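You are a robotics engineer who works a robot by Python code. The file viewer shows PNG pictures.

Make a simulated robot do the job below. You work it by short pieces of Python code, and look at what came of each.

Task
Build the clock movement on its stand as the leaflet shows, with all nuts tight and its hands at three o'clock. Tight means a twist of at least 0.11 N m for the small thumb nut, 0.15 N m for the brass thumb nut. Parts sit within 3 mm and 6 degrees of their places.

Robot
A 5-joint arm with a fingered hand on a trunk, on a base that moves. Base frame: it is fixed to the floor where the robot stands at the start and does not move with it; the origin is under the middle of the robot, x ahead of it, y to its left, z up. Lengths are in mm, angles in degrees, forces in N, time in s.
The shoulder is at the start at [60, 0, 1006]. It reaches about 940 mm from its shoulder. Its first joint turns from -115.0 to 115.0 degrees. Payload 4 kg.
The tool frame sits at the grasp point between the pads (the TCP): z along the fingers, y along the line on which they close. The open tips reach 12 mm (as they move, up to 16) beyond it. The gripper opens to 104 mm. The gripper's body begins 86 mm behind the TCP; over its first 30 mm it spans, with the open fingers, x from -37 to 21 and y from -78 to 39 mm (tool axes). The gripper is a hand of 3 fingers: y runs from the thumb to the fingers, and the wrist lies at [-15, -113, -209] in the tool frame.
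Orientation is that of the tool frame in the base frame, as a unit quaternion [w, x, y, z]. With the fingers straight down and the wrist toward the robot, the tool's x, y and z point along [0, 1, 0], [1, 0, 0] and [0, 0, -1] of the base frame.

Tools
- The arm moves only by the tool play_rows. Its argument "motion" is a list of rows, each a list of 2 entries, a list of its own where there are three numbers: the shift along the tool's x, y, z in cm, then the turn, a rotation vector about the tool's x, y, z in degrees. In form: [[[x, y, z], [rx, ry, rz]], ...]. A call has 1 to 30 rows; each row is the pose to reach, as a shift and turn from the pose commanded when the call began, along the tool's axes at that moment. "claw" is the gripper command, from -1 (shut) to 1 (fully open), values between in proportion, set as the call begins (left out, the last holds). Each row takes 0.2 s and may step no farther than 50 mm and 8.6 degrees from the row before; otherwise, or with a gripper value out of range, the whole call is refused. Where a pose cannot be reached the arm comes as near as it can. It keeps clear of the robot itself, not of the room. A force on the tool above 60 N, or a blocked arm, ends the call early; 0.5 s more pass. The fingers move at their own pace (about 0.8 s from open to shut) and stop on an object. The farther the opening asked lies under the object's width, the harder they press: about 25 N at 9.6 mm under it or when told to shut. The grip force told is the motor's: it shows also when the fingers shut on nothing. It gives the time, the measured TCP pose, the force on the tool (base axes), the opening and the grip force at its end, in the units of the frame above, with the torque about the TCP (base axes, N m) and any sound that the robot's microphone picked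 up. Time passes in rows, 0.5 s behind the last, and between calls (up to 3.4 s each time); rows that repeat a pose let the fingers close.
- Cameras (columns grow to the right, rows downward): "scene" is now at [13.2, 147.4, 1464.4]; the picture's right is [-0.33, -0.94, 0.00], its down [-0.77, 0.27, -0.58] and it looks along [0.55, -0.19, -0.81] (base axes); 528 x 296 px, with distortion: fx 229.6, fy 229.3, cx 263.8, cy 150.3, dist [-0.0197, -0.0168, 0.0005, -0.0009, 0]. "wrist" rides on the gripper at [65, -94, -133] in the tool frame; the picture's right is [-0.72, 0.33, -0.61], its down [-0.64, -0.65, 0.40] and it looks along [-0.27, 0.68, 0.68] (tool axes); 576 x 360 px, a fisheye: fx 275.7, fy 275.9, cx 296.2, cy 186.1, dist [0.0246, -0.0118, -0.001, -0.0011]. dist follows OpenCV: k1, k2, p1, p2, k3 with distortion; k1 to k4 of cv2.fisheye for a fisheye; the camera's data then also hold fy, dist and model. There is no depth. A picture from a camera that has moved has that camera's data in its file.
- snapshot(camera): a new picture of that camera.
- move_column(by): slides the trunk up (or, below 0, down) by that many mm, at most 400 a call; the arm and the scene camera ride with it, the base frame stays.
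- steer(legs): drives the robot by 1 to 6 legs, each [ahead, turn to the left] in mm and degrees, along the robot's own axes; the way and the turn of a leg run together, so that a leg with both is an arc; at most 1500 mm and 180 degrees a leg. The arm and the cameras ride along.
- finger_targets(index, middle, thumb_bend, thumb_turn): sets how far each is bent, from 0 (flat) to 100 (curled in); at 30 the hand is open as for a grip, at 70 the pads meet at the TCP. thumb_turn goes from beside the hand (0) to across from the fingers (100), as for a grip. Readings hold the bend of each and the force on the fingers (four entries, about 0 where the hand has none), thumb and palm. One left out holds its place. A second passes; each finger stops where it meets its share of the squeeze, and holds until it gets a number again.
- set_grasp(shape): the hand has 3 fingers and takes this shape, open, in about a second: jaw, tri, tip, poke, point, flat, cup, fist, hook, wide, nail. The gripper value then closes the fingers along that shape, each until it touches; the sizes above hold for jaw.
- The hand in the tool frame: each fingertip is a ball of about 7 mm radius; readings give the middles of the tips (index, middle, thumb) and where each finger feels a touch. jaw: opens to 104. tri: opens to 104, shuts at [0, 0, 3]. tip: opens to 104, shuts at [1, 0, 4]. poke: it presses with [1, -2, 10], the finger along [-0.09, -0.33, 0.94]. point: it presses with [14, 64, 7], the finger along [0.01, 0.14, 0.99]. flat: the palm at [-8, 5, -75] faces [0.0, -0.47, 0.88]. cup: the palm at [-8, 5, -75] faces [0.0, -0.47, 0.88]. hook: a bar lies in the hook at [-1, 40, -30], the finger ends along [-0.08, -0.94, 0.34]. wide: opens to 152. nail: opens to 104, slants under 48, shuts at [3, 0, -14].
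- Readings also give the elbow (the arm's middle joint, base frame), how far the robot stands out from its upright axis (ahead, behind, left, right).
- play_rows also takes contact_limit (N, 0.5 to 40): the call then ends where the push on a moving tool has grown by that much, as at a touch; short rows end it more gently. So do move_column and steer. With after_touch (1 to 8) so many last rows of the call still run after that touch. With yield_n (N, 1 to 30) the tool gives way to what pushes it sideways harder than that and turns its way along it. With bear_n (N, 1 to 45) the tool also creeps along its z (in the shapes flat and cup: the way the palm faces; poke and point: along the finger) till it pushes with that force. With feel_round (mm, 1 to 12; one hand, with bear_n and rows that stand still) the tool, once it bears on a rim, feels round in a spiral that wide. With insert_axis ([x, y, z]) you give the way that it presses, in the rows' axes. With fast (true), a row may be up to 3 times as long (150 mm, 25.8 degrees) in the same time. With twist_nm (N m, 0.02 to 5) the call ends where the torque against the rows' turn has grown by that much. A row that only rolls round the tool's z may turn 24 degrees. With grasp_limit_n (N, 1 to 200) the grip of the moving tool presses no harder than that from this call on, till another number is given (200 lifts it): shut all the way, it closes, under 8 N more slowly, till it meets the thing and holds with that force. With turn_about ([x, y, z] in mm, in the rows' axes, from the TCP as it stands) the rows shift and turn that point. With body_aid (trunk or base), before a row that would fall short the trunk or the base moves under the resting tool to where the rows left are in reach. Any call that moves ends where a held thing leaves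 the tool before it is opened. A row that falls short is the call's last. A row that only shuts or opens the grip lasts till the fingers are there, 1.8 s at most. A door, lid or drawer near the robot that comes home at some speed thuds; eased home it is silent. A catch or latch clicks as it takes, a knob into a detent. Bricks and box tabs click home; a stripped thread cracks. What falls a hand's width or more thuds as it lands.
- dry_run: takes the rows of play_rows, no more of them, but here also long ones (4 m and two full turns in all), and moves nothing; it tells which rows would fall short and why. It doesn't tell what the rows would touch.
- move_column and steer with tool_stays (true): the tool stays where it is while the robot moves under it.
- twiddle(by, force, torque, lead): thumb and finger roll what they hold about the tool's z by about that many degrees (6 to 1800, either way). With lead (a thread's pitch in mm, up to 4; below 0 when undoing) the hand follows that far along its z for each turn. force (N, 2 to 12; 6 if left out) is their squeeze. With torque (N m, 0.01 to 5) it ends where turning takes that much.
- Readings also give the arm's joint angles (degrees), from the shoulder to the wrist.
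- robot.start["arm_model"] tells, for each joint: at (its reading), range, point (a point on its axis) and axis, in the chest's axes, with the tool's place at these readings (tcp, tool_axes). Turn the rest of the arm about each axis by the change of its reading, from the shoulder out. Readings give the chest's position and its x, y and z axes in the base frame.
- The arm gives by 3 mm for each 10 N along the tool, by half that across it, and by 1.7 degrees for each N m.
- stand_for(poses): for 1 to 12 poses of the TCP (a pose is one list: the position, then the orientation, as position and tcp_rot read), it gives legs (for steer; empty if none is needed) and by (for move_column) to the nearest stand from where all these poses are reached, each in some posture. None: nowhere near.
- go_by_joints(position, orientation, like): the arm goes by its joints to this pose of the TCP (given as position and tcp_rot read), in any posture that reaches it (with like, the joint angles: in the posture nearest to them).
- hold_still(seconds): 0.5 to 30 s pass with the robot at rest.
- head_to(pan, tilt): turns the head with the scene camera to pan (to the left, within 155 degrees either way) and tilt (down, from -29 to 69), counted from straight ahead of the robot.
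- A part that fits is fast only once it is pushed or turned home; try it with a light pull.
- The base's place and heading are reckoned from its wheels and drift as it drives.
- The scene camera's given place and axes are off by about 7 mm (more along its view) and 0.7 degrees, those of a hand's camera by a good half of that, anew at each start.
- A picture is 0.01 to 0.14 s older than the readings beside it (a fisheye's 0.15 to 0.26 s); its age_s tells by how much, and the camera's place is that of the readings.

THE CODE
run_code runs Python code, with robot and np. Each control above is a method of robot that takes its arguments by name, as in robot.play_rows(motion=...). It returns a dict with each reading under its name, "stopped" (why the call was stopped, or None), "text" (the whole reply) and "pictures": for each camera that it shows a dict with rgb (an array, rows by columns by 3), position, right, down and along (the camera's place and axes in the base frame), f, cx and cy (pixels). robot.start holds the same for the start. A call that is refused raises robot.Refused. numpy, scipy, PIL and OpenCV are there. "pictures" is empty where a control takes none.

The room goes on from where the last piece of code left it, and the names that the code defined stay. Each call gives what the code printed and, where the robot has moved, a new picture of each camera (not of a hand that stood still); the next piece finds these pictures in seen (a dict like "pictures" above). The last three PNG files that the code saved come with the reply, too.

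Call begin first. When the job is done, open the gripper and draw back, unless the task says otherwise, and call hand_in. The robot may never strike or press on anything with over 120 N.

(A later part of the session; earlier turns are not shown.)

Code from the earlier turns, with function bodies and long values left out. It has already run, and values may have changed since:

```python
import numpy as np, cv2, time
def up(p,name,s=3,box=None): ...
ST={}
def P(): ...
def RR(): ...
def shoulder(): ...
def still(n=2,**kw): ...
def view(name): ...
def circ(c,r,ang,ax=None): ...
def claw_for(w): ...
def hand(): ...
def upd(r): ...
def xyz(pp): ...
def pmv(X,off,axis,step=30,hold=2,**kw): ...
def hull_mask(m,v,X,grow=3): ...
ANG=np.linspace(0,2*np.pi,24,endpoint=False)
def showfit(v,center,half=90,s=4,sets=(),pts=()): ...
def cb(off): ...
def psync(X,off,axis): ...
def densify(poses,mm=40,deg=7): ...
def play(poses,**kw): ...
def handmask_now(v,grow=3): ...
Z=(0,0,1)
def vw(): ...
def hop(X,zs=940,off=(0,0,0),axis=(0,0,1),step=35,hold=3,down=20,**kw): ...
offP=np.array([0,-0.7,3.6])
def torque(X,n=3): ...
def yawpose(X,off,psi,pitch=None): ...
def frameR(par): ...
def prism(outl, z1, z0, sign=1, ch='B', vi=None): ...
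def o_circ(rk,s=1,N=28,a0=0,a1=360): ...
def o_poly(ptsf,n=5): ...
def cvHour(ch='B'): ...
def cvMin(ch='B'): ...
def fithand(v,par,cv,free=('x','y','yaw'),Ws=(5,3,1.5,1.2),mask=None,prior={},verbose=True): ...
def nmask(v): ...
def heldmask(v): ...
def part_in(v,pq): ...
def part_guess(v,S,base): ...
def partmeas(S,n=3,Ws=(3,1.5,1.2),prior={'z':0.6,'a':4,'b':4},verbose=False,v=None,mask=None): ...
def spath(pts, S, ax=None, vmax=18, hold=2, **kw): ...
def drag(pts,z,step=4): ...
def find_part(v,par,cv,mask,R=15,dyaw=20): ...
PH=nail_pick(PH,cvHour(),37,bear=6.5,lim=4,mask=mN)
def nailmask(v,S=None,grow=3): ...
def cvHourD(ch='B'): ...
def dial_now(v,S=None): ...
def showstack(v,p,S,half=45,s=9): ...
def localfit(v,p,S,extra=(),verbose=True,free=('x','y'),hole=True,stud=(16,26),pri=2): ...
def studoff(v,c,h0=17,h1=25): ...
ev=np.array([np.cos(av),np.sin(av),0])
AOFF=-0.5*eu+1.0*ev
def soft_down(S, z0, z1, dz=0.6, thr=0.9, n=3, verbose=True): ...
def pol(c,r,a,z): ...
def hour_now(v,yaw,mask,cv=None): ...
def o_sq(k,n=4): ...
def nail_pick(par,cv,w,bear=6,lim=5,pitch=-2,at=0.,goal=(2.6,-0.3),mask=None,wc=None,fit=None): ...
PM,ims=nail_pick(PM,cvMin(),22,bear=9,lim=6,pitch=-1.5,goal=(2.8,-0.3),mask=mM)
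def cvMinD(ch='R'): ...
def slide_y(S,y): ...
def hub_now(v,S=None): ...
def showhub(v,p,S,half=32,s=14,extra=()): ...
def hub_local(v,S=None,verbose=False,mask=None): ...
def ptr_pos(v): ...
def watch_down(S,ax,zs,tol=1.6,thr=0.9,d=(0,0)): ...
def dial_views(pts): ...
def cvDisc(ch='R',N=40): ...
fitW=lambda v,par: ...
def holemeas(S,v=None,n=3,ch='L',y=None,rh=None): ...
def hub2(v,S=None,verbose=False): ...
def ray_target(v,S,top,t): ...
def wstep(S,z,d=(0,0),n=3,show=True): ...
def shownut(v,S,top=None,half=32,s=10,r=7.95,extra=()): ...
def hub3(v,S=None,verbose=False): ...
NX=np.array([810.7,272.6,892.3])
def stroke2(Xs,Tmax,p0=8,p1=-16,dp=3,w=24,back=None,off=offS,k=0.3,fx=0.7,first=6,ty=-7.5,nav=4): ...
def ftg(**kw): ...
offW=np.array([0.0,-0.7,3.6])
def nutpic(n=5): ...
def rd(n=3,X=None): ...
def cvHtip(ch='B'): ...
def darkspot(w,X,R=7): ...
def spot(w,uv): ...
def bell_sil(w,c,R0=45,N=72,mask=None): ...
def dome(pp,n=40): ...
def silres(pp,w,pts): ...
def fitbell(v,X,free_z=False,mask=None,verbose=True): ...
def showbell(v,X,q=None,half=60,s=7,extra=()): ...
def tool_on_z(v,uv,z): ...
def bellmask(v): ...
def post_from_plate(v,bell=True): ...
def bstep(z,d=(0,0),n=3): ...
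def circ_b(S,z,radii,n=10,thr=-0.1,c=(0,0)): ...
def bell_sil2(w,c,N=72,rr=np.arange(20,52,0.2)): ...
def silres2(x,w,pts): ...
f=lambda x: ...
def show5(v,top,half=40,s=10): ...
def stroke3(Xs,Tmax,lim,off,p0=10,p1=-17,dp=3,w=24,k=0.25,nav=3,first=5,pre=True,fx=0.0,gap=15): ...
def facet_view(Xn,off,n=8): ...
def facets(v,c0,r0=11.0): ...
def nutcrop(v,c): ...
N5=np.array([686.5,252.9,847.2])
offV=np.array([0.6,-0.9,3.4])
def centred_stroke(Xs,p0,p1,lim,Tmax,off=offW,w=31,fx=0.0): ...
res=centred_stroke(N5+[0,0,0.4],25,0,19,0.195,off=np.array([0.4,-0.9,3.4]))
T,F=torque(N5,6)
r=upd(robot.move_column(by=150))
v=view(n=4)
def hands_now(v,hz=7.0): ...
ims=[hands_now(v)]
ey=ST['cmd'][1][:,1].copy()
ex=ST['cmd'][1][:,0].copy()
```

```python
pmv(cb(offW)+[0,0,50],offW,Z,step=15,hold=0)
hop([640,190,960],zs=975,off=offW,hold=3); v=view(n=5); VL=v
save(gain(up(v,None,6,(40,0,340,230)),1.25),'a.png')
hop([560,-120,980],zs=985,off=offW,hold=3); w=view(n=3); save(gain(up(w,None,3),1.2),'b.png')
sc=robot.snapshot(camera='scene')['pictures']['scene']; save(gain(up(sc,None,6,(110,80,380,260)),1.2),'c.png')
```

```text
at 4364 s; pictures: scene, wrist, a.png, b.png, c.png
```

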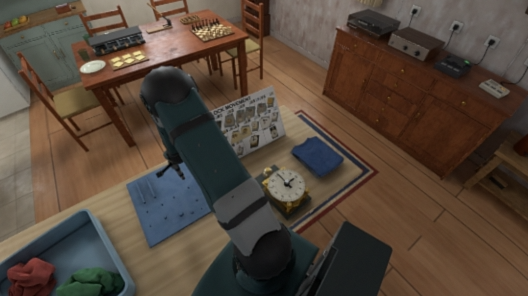

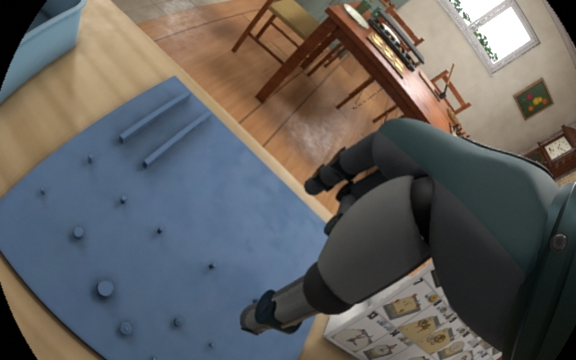

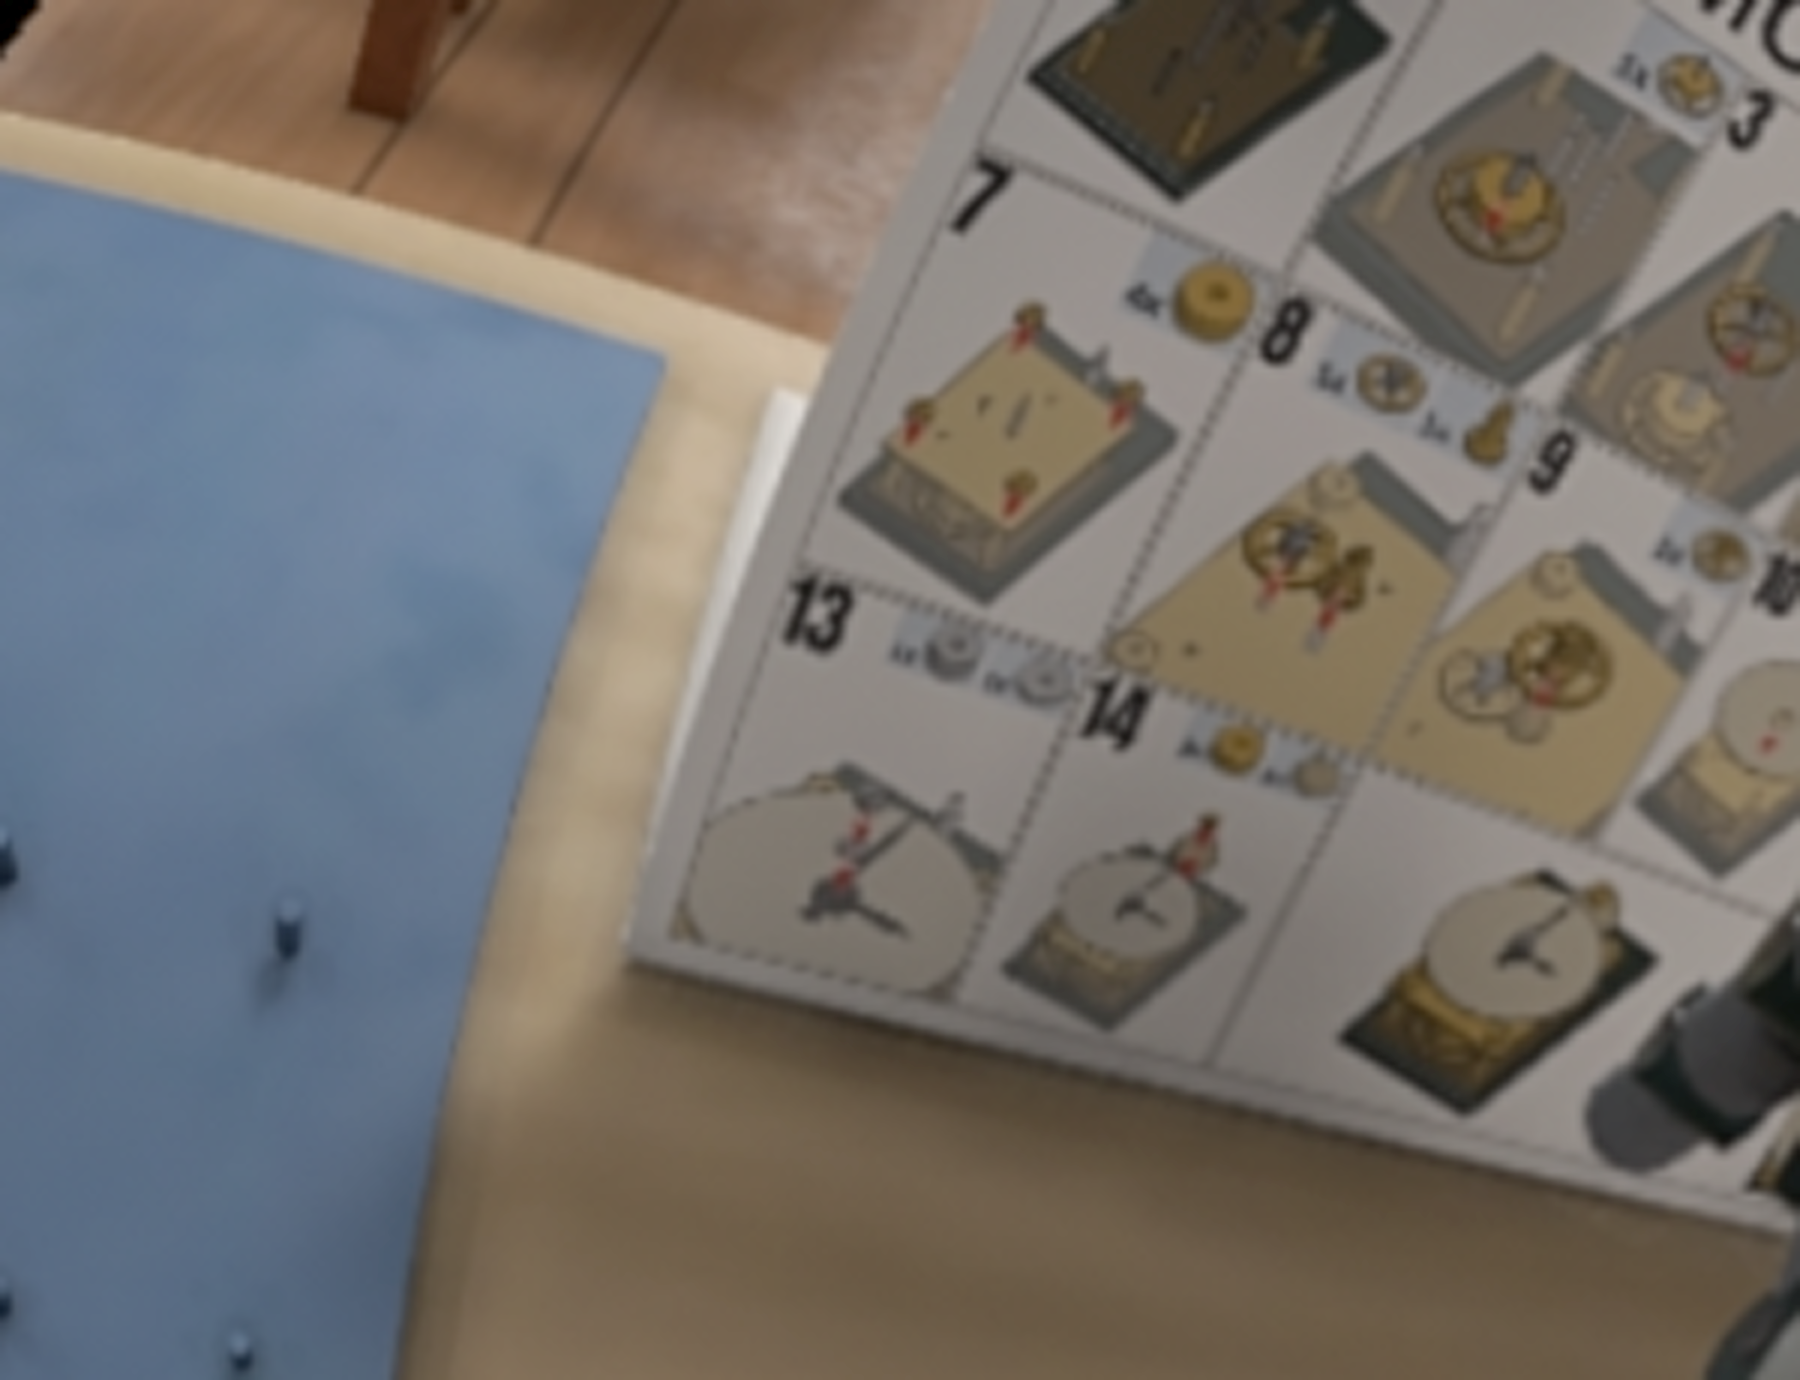

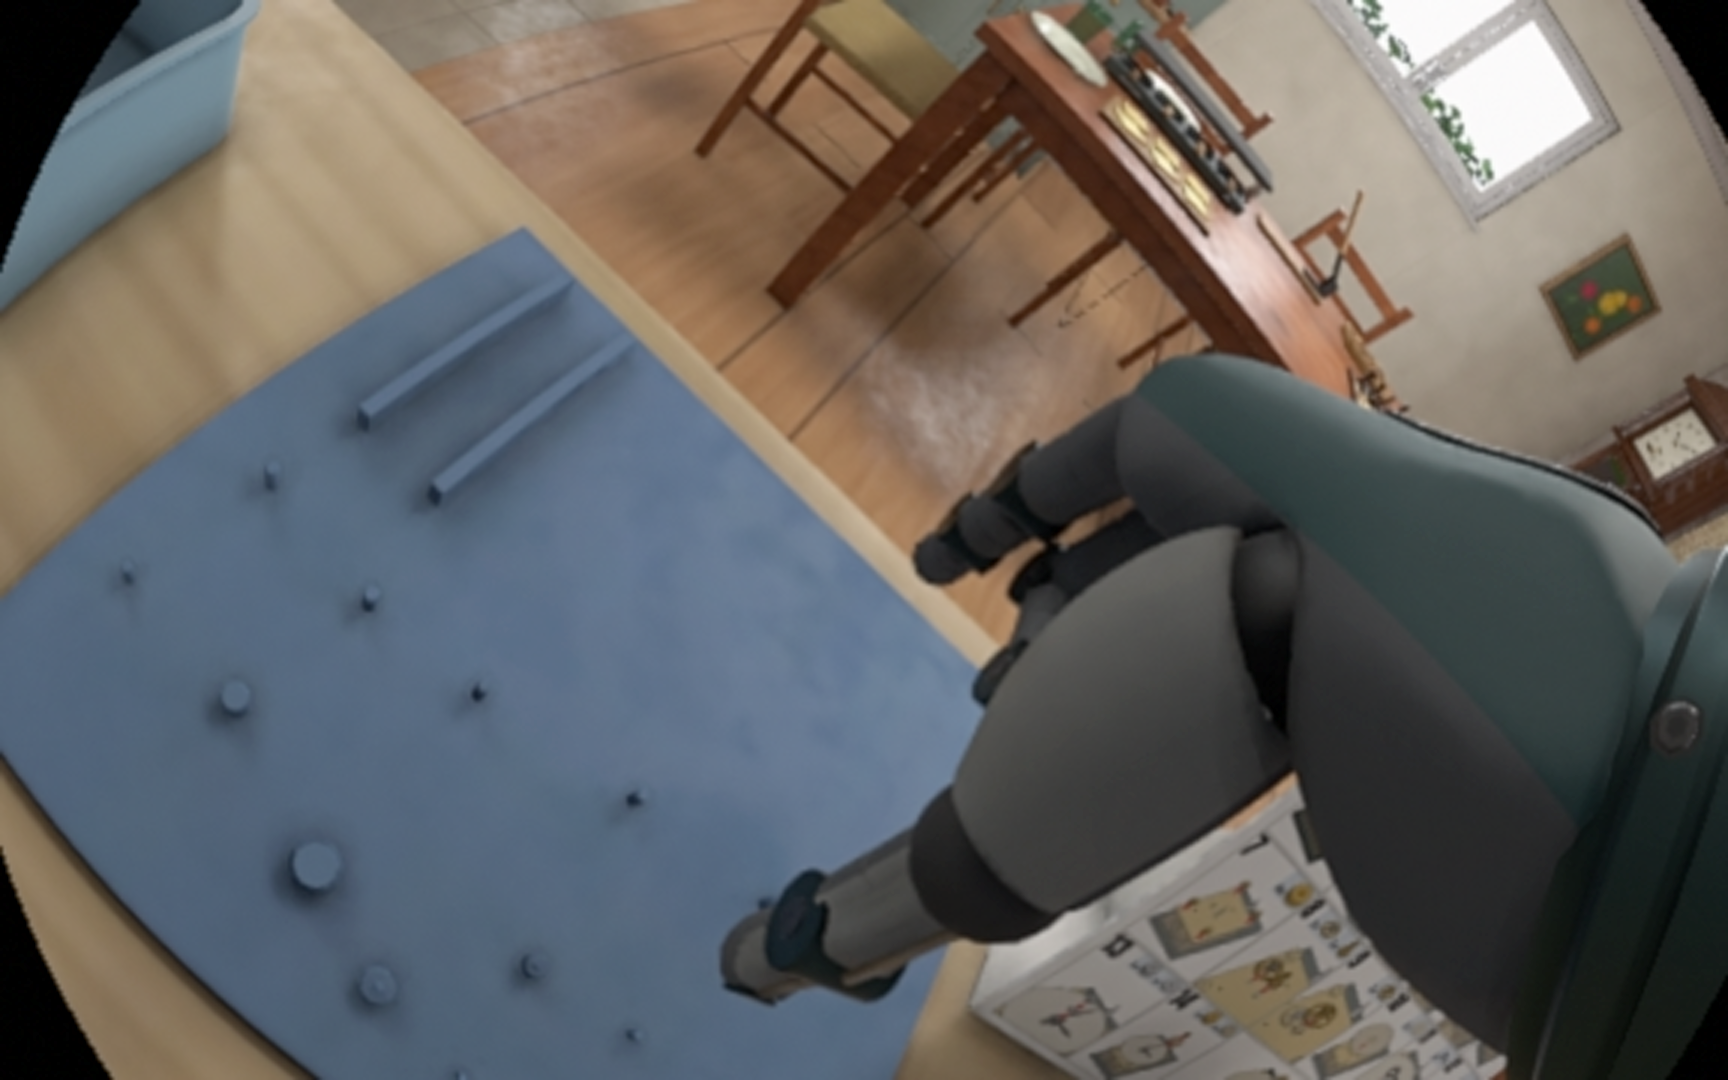

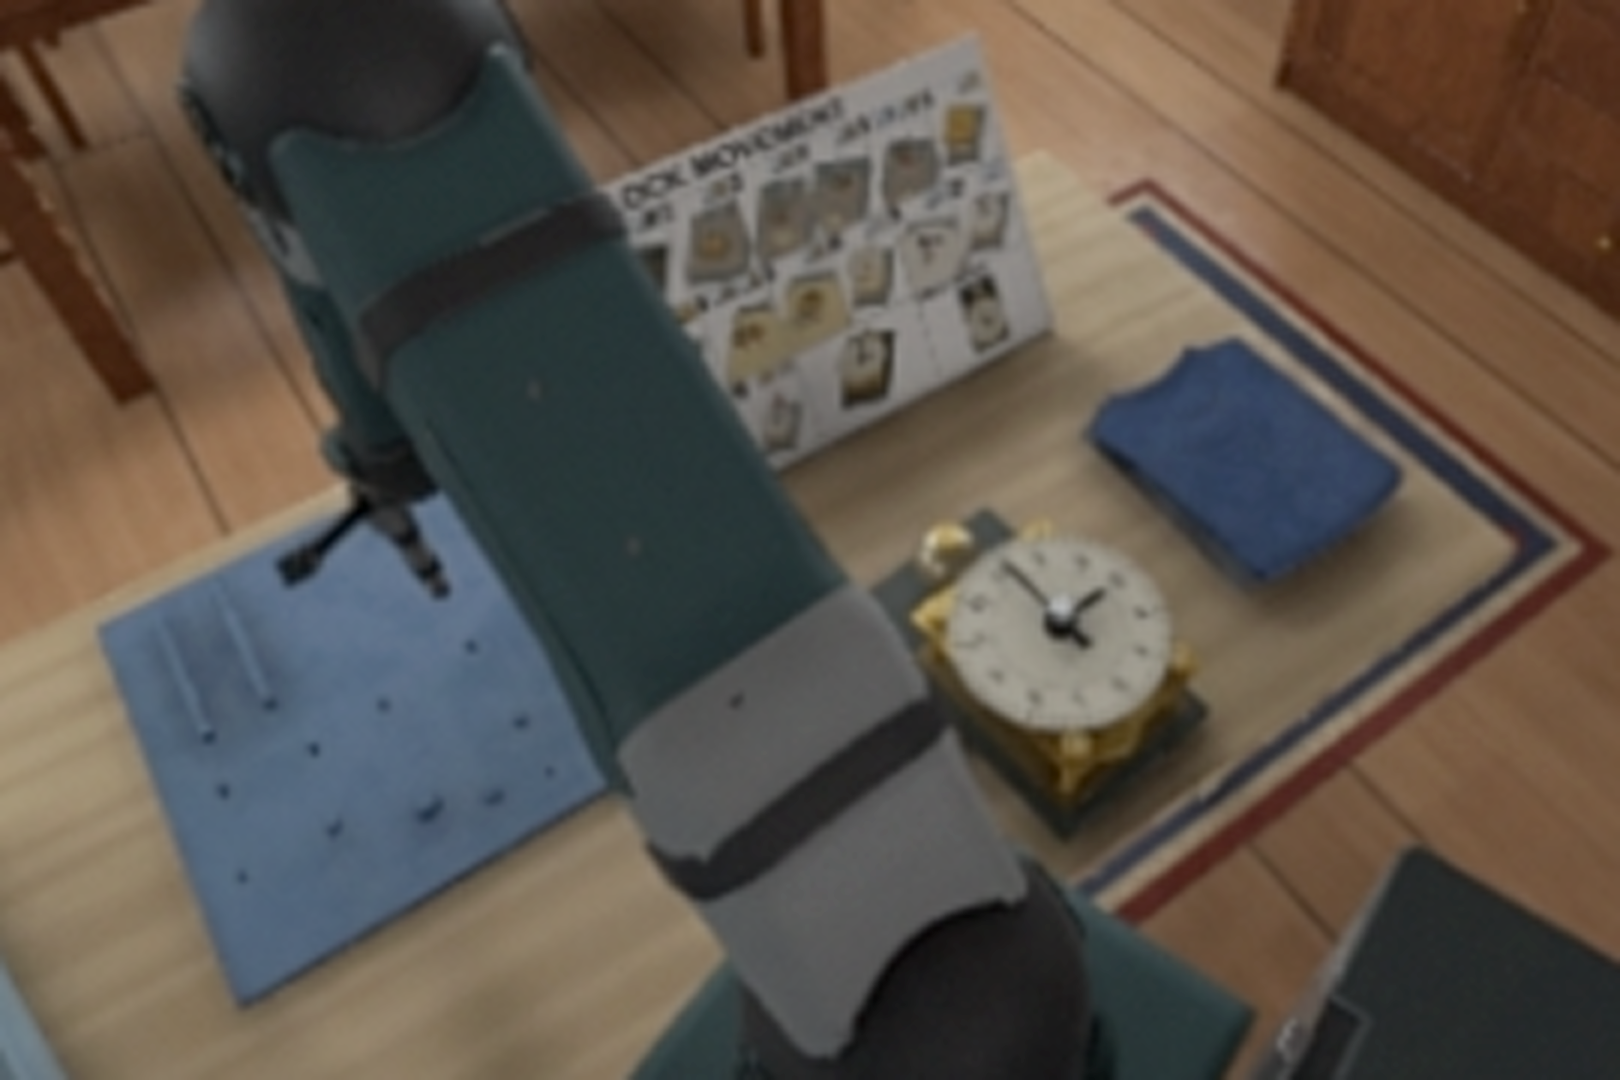

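```python
still(4,claw=1); hop([640,-220,1020],zs=1020,off=offW,hold=3); upd(robot.hold_still(seconds=2)); hand(); print(P(),ST['mean force'])
sc=robot.snapshot(camera='scene')['pictures']['scene']; save(gain(up(sc,None,6,(110,80,380,260)),1.2),'c.png')
```

```text
w 98.9 gf 0.1 ff [0.0, 0.1, 0.0, 0.0, 0.1, 0.1] tips [[-0.8, 58.8, 1.7], [-9.2, -4.4, -47.0], [-0.1, -59.6, 1.5]] touch None
[ 638.8 -220.1 1025.2] [0.03, -0.03, 0.17]
at 4374 s; pictures: scene, wrist, c.png
```

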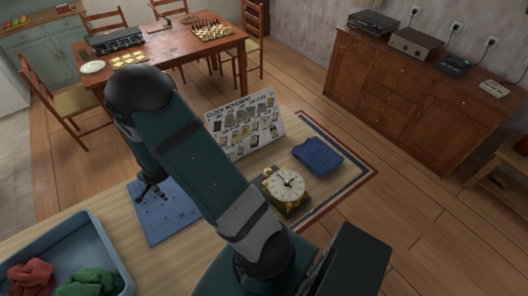

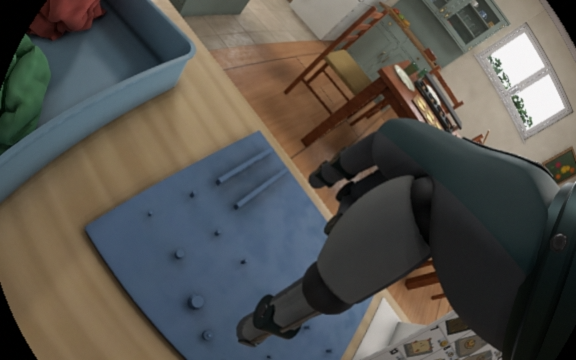

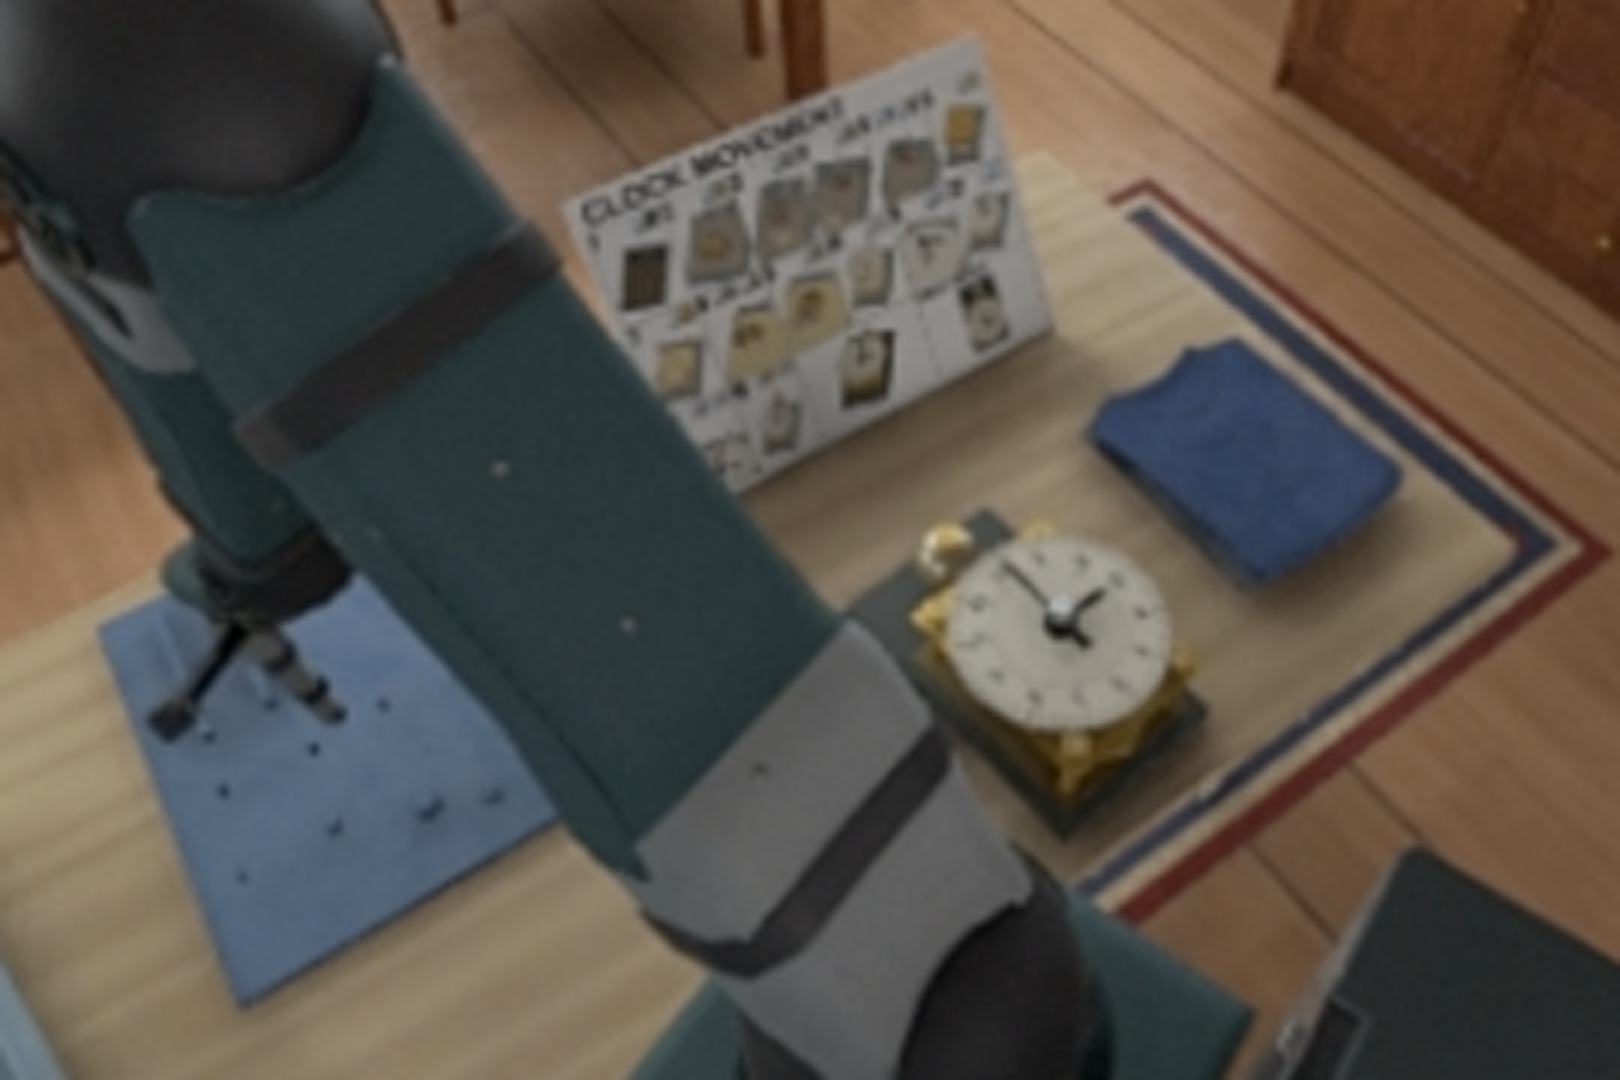

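Request:
hand_in()

```text
Handed in.
```

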